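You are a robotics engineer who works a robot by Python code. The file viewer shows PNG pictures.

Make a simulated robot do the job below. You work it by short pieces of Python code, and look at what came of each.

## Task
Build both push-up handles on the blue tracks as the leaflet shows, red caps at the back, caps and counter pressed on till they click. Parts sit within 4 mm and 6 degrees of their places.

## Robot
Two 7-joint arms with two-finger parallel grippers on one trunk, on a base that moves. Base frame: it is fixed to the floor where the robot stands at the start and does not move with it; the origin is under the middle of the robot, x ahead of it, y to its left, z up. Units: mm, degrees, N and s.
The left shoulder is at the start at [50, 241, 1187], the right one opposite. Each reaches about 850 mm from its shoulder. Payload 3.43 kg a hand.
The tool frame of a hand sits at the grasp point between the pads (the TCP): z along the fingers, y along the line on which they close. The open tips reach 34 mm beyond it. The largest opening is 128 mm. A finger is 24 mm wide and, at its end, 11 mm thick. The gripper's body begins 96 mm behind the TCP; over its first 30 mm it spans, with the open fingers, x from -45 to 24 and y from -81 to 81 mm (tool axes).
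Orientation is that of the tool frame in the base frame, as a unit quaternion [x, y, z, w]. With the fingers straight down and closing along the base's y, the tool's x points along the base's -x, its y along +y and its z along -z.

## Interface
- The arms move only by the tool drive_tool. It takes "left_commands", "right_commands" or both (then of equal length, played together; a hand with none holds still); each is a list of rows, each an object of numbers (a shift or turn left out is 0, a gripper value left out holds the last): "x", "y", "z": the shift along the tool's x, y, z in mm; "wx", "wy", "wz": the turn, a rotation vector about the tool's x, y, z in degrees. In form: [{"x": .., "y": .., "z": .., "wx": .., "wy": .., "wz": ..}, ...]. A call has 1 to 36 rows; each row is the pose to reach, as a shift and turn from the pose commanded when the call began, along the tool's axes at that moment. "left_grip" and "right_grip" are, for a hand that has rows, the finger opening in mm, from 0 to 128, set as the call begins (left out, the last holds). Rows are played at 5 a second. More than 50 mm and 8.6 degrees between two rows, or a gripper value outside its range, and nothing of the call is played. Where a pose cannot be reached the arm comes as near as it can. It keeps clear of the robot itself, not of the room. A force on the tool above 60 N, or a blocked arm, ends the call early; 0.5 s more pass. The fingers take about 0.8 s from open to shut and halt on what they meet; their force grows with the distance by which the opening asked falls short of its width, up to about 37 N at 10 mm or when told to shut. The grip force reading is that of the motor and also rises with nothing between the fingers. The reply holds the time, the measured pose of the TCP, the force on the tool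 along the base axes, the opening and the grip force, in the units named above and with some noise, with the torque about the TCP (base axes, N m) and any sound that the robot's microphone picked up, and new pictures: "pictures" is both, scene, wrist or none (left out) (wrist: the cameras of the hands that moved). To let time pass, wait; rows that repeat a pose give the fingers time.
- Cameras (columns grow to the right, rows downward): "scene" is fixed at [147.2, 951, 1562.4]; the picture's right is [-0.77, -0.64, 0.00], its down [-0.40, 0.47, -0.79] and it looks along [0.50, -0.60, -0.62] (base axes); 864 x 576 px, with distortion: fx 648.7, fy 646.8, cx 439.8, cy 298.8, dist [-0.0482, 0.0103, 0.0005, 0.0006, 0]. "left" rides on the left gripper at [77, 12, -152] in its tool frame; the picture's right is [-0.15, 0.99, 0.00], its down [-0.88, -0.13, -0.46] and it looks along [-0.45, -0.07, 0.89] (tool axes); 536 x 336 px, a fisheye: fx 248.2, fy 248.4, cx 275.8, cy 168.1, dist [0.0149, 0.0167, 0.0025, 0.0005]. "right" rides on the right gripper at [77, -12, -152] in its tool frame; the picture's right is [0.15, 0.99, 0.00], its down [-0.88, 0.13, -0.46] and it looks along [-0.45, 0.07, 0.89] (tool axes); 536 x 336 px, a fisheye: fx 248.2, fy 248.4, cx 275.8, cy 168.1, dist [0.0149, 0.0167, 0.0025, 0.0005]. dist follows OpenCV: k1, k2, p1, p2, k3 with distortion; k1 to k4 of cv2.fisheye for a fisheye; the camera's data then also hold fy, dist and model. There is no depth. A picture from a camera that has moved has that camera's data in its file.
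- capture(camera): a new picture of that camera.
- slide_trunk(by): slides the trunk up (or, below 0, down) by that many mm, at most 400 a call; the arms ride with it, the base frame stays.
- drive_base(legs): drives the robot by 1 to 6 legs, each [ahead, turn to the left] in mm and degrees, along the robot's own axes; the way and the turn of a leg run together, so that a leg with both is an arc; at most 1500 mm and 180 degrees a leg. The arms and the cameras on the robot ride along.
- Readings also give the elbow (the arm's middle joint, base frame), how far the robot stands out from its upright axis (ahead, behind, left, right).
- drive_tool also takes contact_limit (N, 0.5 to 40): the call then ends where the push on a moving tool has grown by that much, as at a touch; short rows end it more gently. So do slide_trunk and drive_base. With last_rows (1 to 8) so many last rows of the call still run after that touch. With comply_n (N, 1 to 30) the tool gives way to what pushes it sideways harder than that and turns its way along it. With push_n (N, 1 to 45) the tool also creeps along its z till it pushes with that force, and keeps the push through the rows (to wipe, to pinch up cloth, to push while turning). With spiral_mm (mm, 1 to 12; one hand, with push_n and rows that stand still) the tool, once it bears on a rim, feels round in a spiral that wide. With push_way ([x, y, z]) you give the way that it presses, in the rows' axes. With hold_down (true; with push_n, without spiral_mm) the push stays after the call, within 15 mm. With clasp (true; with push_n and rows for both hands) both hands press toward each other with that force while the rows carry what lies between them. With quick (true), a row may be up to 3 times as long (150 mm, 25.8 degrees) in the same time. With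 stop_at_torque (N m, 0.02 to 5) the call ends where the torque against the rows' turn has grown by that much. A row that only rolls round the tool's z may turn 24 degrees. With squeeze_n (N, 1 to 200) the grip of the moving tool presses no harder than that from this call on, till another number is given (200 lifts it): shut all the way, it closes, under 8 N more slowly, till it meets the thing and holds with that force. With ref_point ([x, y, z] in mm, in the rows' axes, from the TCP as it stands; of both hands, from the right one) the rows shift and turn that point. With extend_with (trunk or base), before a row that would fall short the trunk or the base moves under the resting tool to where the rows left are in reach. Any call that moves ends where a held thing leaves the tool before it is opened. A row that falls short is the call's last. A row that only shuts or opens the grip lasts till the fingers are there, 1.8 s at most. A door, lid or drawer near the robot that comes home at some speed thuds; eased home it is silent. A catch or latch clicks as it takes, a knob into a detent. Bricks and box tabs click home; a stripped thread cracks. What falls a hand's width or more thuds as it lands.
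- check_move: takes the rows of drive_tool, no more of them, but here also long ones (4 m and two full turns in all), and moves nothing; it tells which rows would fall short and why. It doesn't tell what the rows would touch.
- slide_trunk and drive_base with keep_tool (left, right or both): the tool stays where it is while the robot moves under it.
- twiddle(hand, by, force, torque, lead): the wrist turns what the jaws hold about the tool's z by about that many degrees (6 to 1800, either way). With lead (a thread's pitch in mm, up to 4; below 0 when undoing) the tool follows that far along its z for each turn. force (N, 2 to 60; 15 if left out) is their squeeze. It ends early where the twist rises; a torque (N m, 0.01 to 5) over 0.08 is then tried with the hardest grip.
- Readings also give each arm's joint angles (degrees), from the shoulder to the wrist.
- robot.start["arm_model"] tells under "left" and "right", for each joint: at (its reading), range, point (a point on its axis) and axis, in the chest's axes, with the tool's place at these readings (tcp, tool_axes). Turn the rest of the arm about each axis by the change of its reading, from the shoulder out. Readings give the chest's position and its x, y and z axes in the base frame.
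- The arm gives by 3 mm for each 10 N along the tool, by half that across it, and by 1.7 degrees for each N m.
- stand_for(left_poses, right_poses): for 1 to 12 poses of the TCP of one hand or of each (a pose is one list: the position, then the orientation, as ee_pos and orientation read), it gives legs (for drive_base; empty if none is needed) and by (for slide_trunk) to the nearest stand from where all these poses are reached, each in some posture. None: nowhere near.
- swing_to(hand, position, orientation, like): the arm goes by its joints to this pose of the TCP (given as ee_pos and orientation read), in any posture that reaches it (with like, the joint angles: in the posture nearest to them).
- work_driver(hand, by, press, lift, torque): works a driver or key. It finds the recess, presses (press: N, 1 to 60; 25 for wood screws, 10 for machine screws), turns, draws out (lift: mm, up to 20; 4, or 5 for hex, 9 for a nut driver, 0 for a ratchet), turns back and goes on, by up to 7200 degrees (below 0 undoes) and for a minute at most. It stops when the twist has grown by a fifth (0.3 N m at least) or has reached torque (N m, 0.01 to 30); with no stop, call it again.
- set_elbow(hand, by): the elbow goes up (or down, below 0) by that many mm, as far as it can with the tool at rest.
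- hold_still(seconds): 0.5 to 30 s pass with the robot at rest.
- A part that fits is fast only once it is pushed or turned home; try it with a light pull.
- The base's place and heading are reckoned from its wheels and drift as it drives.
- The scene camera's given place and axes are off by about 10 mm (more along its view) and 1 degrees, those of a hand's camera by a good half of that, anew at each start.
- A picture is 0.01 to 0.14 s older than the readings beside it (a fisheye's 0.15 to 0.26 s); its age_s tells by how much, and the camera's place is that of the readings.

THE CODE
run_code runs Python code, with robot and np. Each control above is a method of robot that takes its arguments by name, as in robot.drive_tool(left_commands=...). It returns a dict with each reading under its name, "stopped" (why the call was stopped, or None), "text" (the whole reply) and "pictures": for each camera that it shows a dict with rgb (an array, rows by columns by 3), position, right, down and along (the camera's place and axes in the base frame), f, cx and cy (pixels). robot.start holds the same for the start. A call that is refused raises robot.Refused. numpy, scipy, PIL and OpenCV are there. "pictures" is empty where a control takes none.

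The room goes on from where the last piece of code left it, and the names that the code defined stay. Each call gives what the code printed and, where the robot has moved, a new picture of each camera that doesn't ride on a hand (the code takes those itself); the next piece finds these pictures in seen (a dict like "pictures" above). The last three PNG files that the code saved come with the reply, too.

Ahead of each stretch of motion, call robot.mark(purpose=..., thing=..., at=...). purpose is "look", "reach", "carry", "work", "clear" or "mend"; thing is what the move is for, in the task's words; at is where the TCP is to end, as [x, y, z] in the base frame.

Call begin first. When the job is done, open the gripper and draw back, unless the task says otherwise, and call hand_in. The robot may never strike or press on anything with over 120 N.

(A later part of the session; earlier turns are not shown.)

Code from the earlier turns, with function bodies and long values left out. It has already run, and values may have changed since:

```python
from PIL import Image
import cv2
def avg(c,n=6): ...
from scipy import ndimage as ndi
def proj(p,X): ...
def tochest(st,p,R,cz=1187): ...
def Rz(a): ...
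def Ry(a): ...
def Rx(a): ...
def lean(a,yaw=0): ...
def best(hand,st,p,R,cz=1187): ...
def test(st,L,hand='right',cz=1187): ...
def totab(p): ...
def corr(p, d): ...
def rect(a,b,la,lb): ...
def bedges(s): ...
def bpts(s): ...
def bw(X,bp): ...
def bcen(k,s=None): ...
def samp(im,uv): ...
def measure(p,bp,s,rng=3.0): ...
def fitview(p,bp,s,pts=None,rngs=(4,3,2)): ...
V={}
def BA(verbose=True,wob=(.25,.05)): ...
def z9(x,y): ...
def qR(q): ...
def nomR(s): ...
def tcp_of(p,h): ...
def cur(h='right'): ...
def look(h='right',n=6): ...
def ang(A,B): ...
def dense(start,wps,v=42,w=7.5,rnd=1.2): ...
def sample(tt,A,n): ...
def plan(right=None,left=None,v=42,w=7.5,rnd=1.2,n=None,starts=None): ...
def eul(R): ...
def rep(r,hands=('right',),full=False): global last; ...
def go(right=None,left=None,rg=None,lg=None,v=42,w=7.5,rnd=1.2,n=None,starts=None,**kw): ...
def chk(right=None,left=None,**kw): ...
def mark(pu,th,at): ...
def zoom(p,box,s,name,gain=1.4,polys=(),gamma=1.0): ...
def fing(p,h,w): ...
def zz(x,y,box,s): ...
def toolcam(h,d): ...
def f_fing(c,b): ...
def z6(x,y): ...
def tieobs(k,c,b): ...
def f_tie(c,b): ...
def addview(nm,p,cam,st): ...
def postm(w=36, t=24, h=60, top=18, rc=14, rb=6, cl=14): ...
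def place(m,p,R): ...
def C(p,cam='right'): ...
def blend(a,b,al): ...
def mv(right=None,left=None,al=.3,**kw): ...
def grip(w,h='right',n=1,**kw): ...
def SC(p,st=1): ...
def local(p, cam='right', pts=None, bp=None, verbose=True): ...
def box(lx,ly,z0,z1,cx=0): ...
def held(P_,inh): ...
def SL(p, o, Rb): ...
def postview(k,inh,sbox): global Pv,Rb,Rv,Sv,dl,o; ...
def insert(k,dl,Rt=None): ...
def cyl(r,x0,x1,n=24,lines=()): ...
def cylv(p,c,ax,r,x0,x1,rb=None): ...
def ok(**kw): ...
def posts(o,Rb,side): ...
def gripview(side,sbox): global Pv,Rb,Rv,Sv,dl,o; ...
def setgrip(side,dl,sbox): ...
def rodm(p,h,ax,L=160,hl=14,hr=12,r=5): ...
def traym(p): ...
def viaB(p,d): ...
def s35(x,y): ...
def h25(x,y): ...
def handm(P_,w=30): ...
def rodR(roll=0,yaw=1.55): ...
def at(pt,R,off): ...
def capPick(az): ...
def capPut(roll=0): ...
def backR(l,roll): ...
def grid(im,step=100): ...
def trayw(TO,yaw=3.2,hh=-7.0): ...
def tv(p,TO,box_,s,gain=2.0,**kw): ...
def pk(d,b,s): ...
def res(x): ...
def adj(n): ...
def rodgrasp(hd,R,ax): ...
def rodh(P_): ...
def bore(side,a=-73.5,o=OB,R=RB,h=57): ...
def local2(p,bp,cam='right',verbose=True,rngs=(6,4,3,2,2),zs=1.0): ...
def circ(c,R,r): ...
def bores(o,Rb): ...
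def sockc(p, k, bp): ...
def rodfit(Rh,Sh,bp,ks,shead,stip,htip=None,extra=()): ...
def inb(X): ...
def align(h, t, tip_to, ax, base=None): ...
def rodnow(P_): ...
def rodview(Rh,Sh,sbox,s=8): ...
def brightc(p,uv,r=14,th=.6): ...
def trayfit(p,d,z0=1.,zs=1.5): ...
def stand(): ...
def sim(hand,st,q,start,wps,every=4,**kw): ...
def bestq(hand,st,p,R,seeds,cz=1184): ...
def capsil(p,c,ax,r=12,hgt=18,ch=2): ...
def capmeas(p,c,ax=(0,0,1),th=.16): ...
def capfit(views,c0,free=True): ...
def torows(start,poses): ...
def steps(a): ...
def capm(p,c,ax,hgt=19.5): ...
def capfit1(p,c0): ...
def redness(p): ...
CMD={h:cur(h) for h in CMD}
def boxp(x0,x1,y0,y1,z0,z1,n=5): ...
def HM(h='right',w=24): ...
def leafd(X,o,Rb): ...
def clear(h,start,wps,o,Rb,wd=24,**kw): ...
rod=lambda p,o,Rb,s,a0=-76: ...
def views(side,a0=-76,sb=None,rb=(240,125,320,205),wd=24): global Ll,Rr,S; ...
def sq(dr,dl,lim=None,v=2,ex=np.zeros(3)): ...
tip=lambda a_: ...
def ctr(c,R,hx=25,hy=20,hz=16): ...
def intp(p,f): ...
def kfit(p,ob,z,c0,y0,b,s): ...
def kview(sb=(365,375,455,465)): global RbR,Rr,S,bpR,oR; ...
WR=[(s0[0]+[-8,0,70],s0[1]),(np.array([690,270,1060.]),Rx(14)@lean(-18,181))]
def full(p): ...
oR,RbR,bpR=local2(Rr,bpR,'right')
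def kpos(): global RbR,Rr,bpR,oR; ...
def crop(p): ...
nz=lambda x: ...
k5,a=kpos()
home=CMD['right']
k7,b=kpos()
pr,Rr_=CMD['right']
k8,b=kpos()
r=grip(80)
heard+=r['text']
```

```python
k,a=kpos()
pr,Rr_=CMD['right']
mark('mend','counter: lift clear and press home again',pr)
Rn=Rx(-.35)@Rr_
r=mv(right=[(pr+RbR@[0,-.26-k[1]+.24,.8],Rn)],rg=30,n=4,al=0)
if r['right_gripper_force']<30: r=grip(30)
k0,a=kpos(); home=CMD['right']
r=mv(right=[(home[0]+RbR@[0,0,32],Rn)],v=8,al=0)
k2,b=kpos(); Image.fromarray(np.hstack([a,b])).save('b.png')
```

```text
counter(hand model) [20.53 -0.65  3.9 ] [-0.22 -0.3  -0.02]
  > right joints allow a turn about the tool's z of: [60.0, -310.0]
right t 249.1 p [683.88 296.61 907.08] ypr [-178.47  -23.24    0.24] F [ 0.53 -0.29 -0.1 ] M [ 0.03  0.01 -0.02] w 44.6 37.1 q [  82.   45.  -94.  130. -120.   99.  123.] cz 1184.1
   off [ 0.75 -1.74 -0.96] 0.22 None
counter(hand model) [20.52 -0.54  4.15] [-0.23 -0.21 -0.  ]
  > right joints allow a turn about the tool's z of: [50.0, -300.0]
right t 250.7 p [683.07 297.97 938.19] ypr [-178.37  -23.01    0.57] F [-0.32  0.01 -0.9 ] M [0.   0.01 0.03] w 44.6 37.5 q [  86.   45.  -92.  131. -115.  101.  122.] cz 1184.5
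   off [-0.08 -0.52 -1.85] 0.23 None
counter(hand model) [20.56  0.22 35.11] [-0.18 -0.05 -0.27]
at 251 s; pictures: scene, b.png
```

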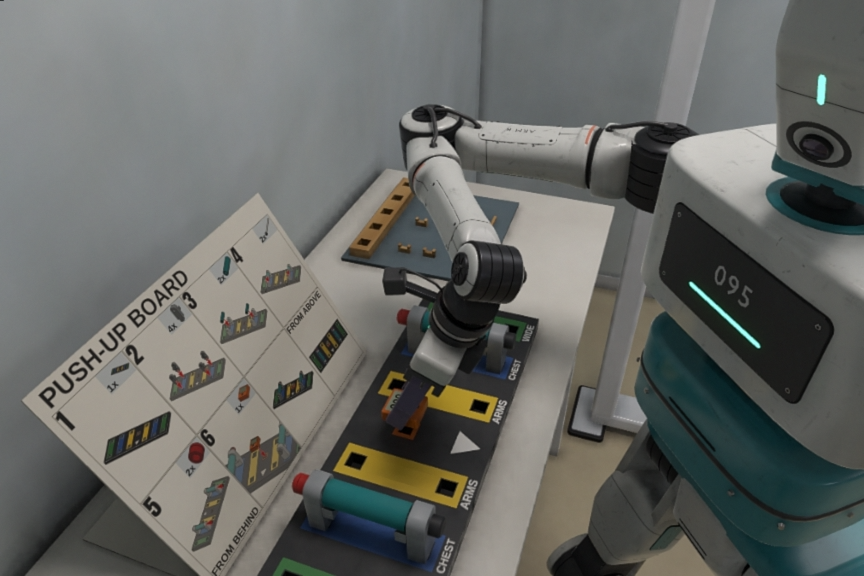

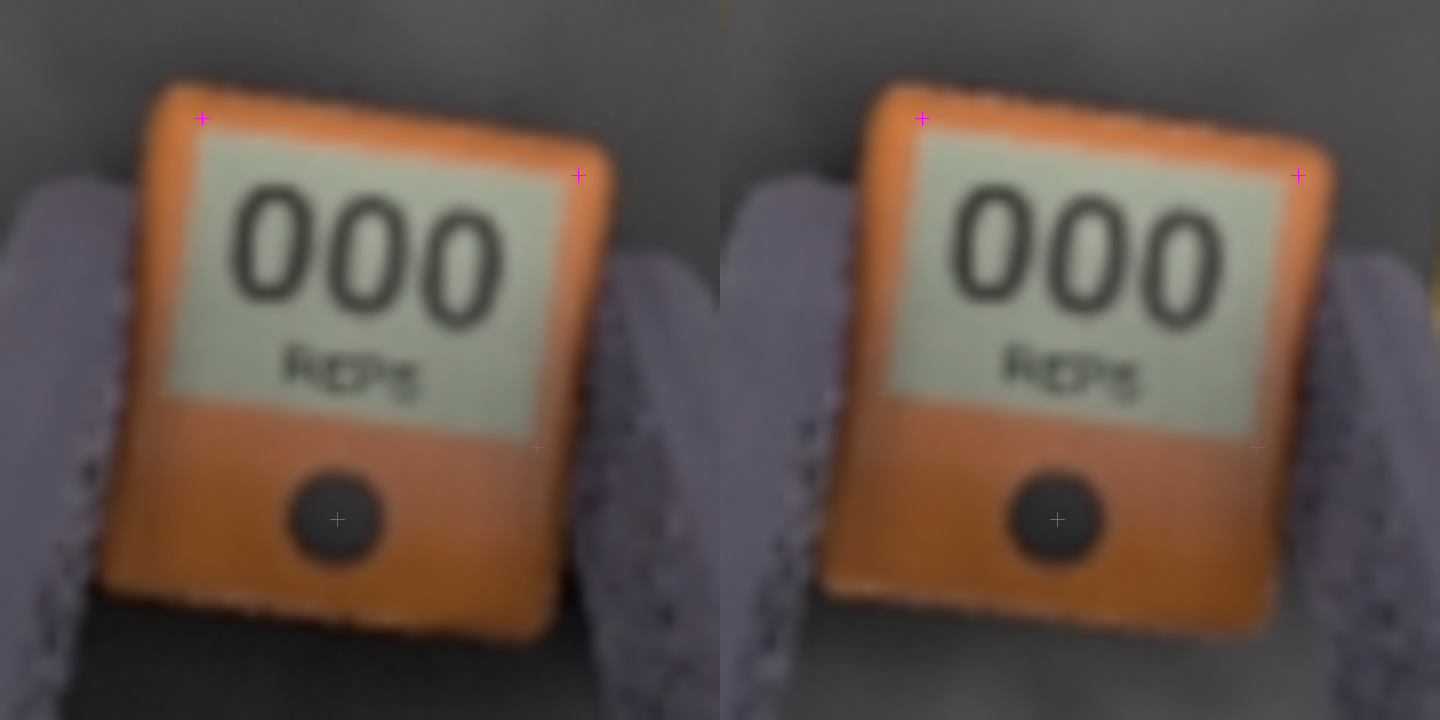

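```python
pr,Rr_=CMD['right']; dl=np.array([-.05,-.45,0])
r=mv(right=[(pr+RbR@(dl+[0,0,-10]),Rr_),(pr+RbR@(dl+[0,0,-36]),Rr_)],v=3.5,al=0,contact_limit=16)
k4,a=kpos(); Image.fromarray(a).save('b.png')
```

```text
> right joints allow a turn about the tool's z of: [60.0, -310.0]
  > heard: snap
right t 253.5 p [683.32 297.36 905.37] ypr [-178.54  -23.32    0.27] F [-0.41 -1.45  5.1 ] M [ 0.08 -0.02  0.03] w 44.6 37.1 q [  82.   45.  -95.  130. -121.   99.  123.] cz 1184.6
   off [ 0.27 -0.49  1.32] 0.26 None
counter(hand model) [20.34 -0.2   2.65] [-0.2  -0.19 -0.06]
at 254 s; pictures: scene, b.png
```

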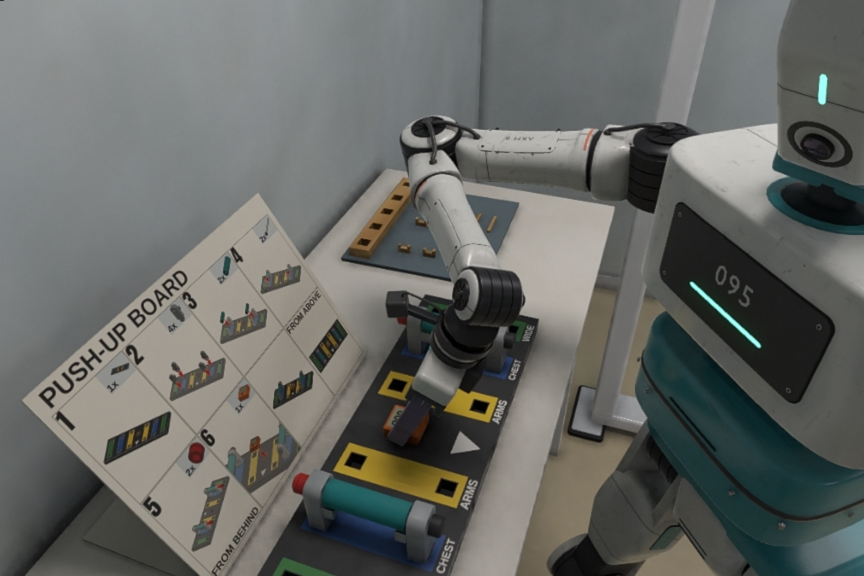

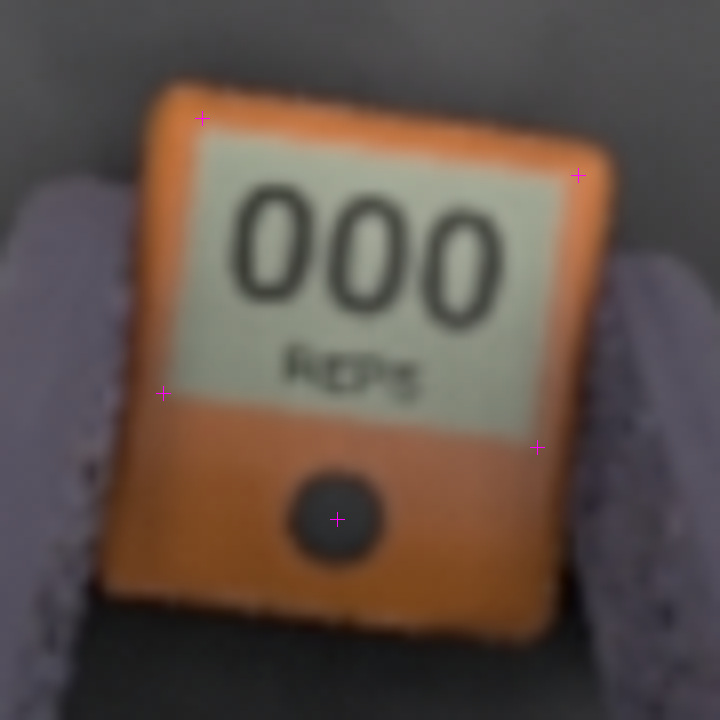

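```python
V['Slat']=totab(avg('scene',12)); V['Rlat']=look('right',12)
mark('clear','counter',WR[-1][0])
r=grip(80); assert 'pop' not in r['text']
V['Ropen']=look('right',12)
s0=CMD['right']; WR=[(s0[0]+[-8,0,70],s0[1]),(np.array([690,270,1060.]),Rx(14)@lean(-18,181))]
r=mv(right=WR,n=8,al=.5); print('pop' in r['text'])
Rr=look('right',12); S=totab(avg('scene',12)); V['R61']=Rr; V['S61']=S
pc=C(Rr); oR,RbR,bpR=local2(Rr,bpR,'right'); sl=SL(S,oR,RbR)
def shift(p,q,poly,box):
    g=lambda x:cv2.resize(x['rgb'].mean(2).astype(np.float32)[box[1]:box[3],box[0]:box[2]],None,fx=6,fy=6,interpolation=cv2.INTER_CUBIC)
    a,b=g(p),g(q); m=np.zeros(a.shape,np.uint8); cv2.fillPoly(m,[((np.array(poly)-box[:2])*6).astype(np.int32)],1)
    c,W=cv2.findTransformECC(a,b,np.eye(2,3,dtype=np.float32),cv2.MOTION_TRANSLATION,(3,200,1e-7),m,1); return round(c,3),W[:,2]/6
poly=[(396,403),(403,405),(390,430),(382,428)]; bx=(370,390,440,455)
print('now vs latched',shift(V['Slat'],S,poly,bx),'unlatched(earlier) vs latched',shift(V['Slat'],V['S60'],poly,bx),'px per mm up',proj(sl,oR+RbR@[35,0,19])-proj(sl,oR+RbR@[35,0,18]))
zoom(pc,(0,0,536,336),2.7,'r.png',polys=full(pc),gamma=.8)
a=zoom(sl,(280,285,550,565),3.2,None,polys=full(sl),gamma=.8); b=zoom(sl,(280,285,550,565),3.2,None,gamma=.8); Image.fromarray(np.hstack([a,b])).save('s.png')
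p51=C(V['R51']); o5,Rb5,_=local2(V['R51'],bpR)
cp=lambda s_:capm(p51,bore(s_,74,o5,Rb5,56.5),Rb5[:,0],18)+posts(o5,Rb5,s_)[:2]
Image.fromarray(np.hstack([zoom(p51,(85,45,155,115),10,None,gamma=.8,polys=cp(1)),zoom(p51,(405,95,475,165),10,None,gamma=.8,polys=cp(-1))])).save('c.png')
```

```text
> right joints allow a turn about the tool's z of: [60.0, -310.0]
right t 254.7 p [683.35 297.23 905.36] ypr [-178.55  -23.32    0.23] F [ 0.5  -0.07  0.2 ] M [ 0.01 -0.03  0.  ] w 80.0 0.1 q [  82.   45.  -95.  130. -121.   99.  123.] cz 1184.5
  > right joints allow a turn about the tool's z of: [60.0, -280.0]
right t 256.7 p [ 690.93  269.63 1059.84] ypr [176.69 -17.81 -14.44] F [-0.89 -0.11 -0.4 ] M [ 0.   -0.02  0.04] w 80.0 0.0 q [ 96.  64. -73. 138. -95.  97. 113.] cz 1185.7
   off [ 0.93 -0.37 -0.16] 0.31 None
False
board [673.2  297.94 865.67   1.3   -0.11  -0.02] +- [0.88 0.36 0.19 0.04 0.05 0.13] 135 0.09
now vs latched (0.98, array([0. , 0.1], dtype=float32)) unlatched(earlier) vs latched (0.96, array([-0.  , -0.63], dtype=float32)) px per mm up [-0.03 -0.49]
board [672.41 298.37 863.31   1.33  -0.1    0.05] +- [0.52 0.23 0.13 0.03 0.04 0.1 ] 113 0.10
at 257 s; pictures: scene, r.png, s.png, c.png
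```

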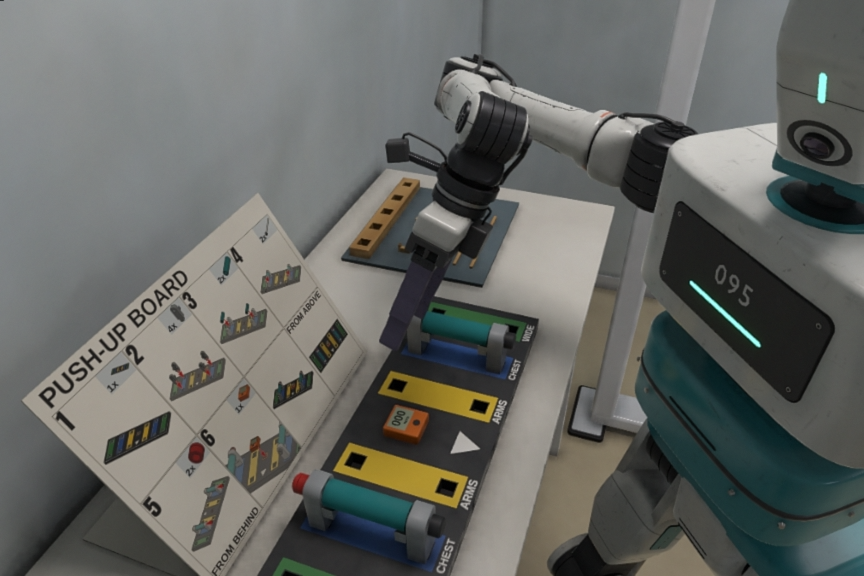

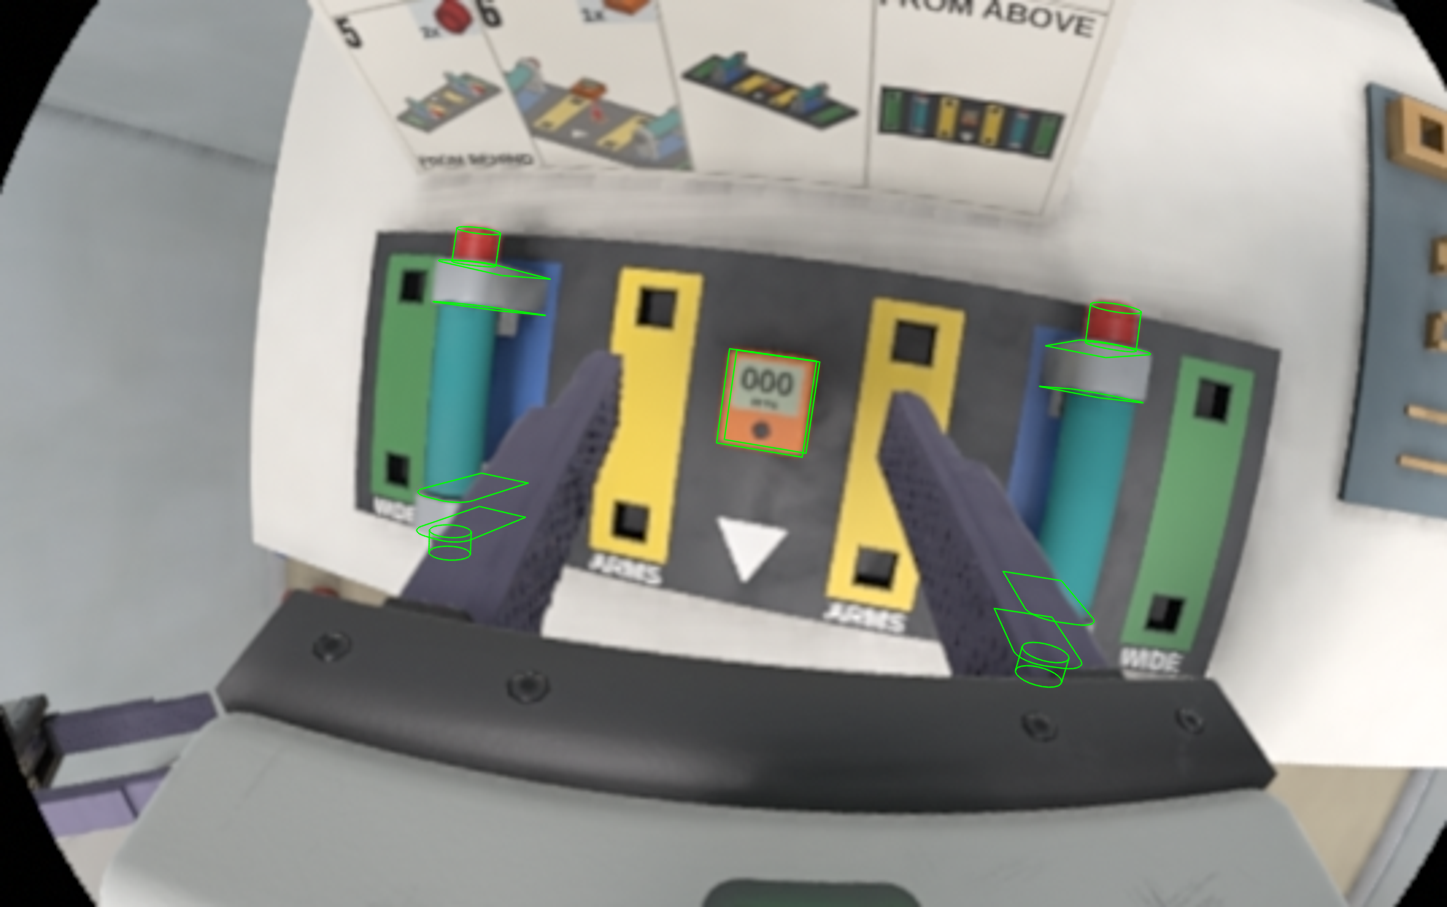

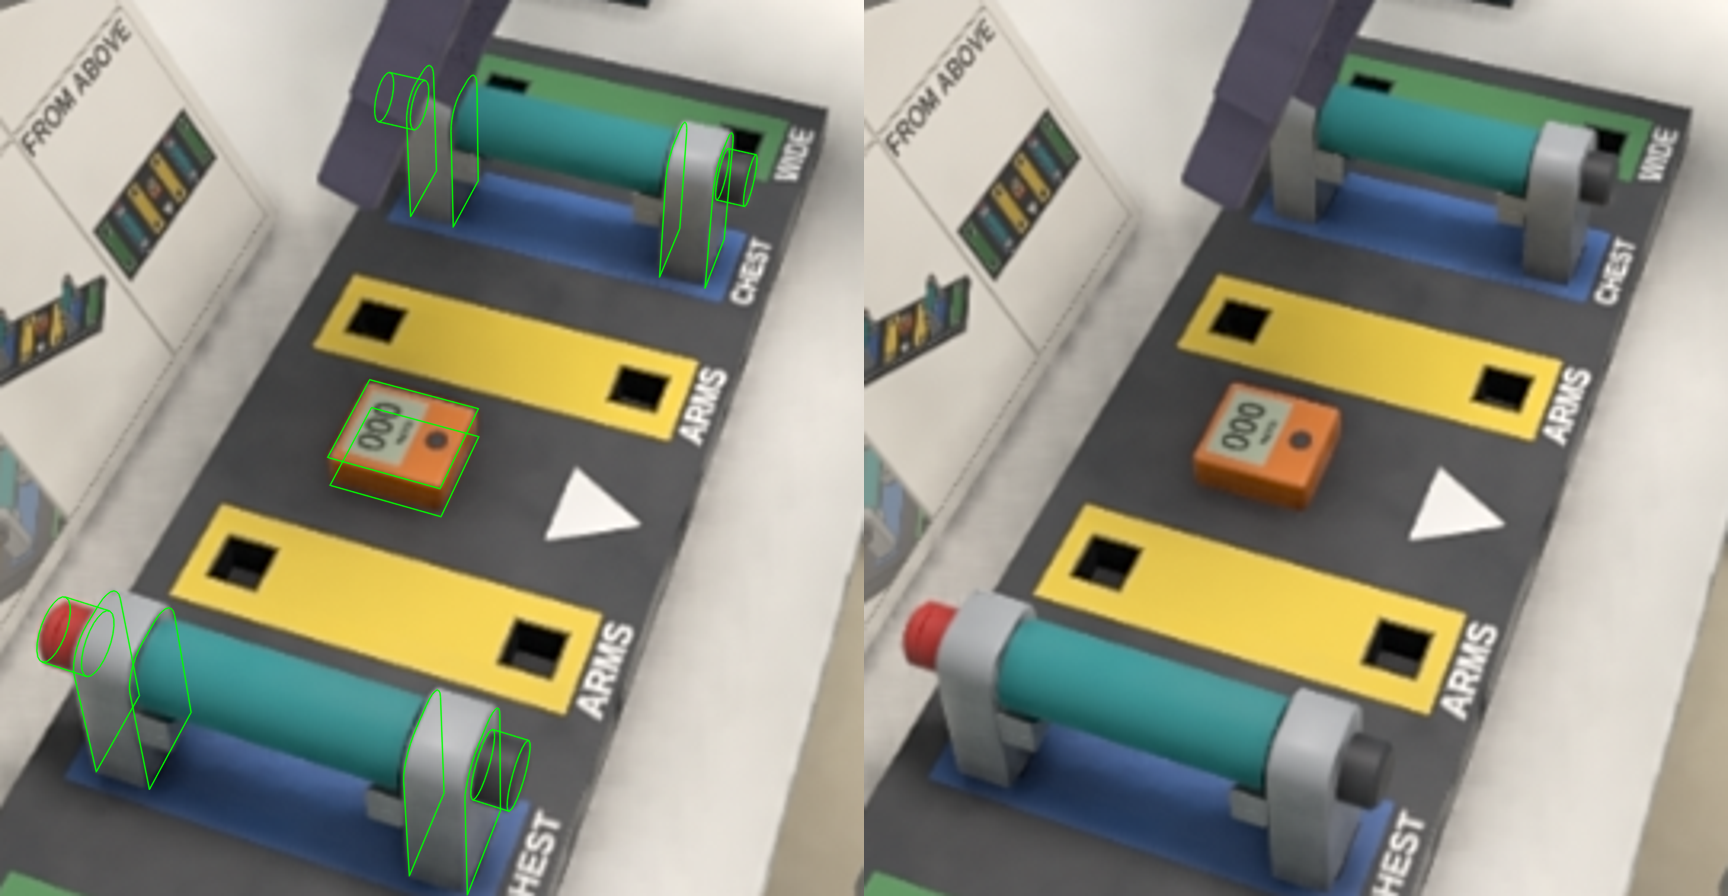

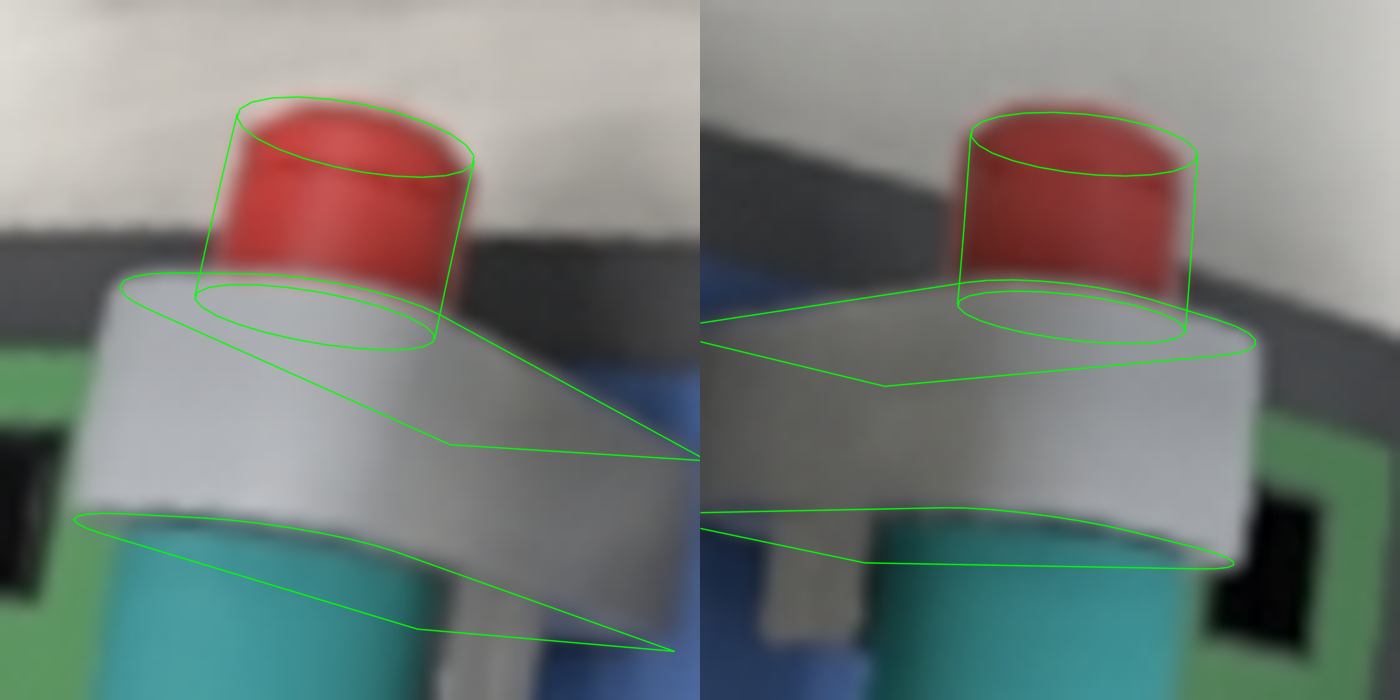

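```python
s48=SL(V['S48'],oR,RbR); ims=[]
def edge(p,P0,ax,a0,a1,fn):
    a=np.arange(a0,a1,.1); pr=samp(fn(p),proj(p,P0+np.outer(a,ax))); g=abs(np.gradient(ndi.gaussian_filter1d(pr,4))); k=np.argmax(g); w=np.clip(g-.4*g[k],0,None)*(abs(a-a[k])<3); return w@a/w.sum()
lum=lambda p:p['rgb']@[.299,.587,.114]
for s_ in (1,-1):
    c0=bore(s_,0,oR,RbR,55.7); ax=RbR[:,0]; w=s48['position']-c0; w-=ax*(w@ax); w/=np.linalg.norm(w); n_=np.cross(ax,w)
    ce=[edge(s48,c0+w*np.sqrt(100-t*t)+n_*t,ax,87,99,lum) for t in (-4,-2,0,2,4)]
    he=[edge(s48,c0-w*np.sqrt(121-t*t)+n_*t,ax,-93,-82,lum) for t in (-7,-4,0,4,7)]
    print(s_,np.round(ce,1),np.round(he,1))
    row=[]
    for a_ in (83,-80):
        u=np.round(proj(s48,c0+a_*ax)).astype(int); bx=(u[0]-17,u[1]-15,u[0]+17,u[1]+15)
        row.append(zoom(s48,bx,12,None,gamma=.6,polys=capm(s48,c0+74*ax,ax,18)+cylv(s48,c0-73.5*ax,ax,12,-13,0))); row.append(zoom(s48,bx,12,None,gamma=.6))
    ims.append(np.hstack(row))
Image.fromarray(np.vstack(ims)).save('c.png')
```

```text
1 [92.6 92.6 92.6 92.5 92.4] [-86.4 -84.8 -87.8 -83.1 -84. ]
-1 [93.4 93.1 93.4 93.3 93.1] [-84.9 -84.5 -85.4 -86.6 -86.4]
at 257 s; pictures: c.png
```

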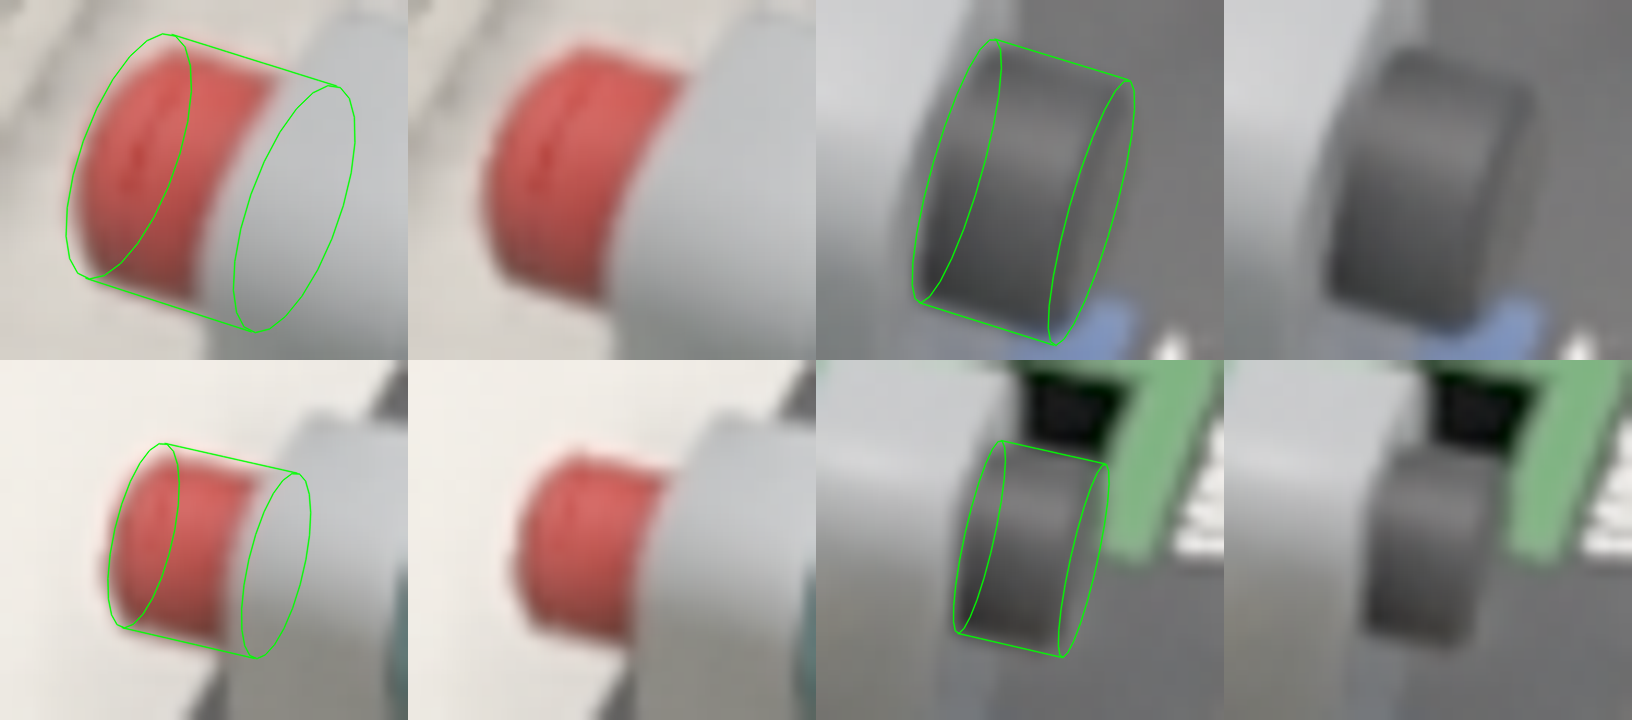

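Request:
hand_in()

```text
Handed in.
```

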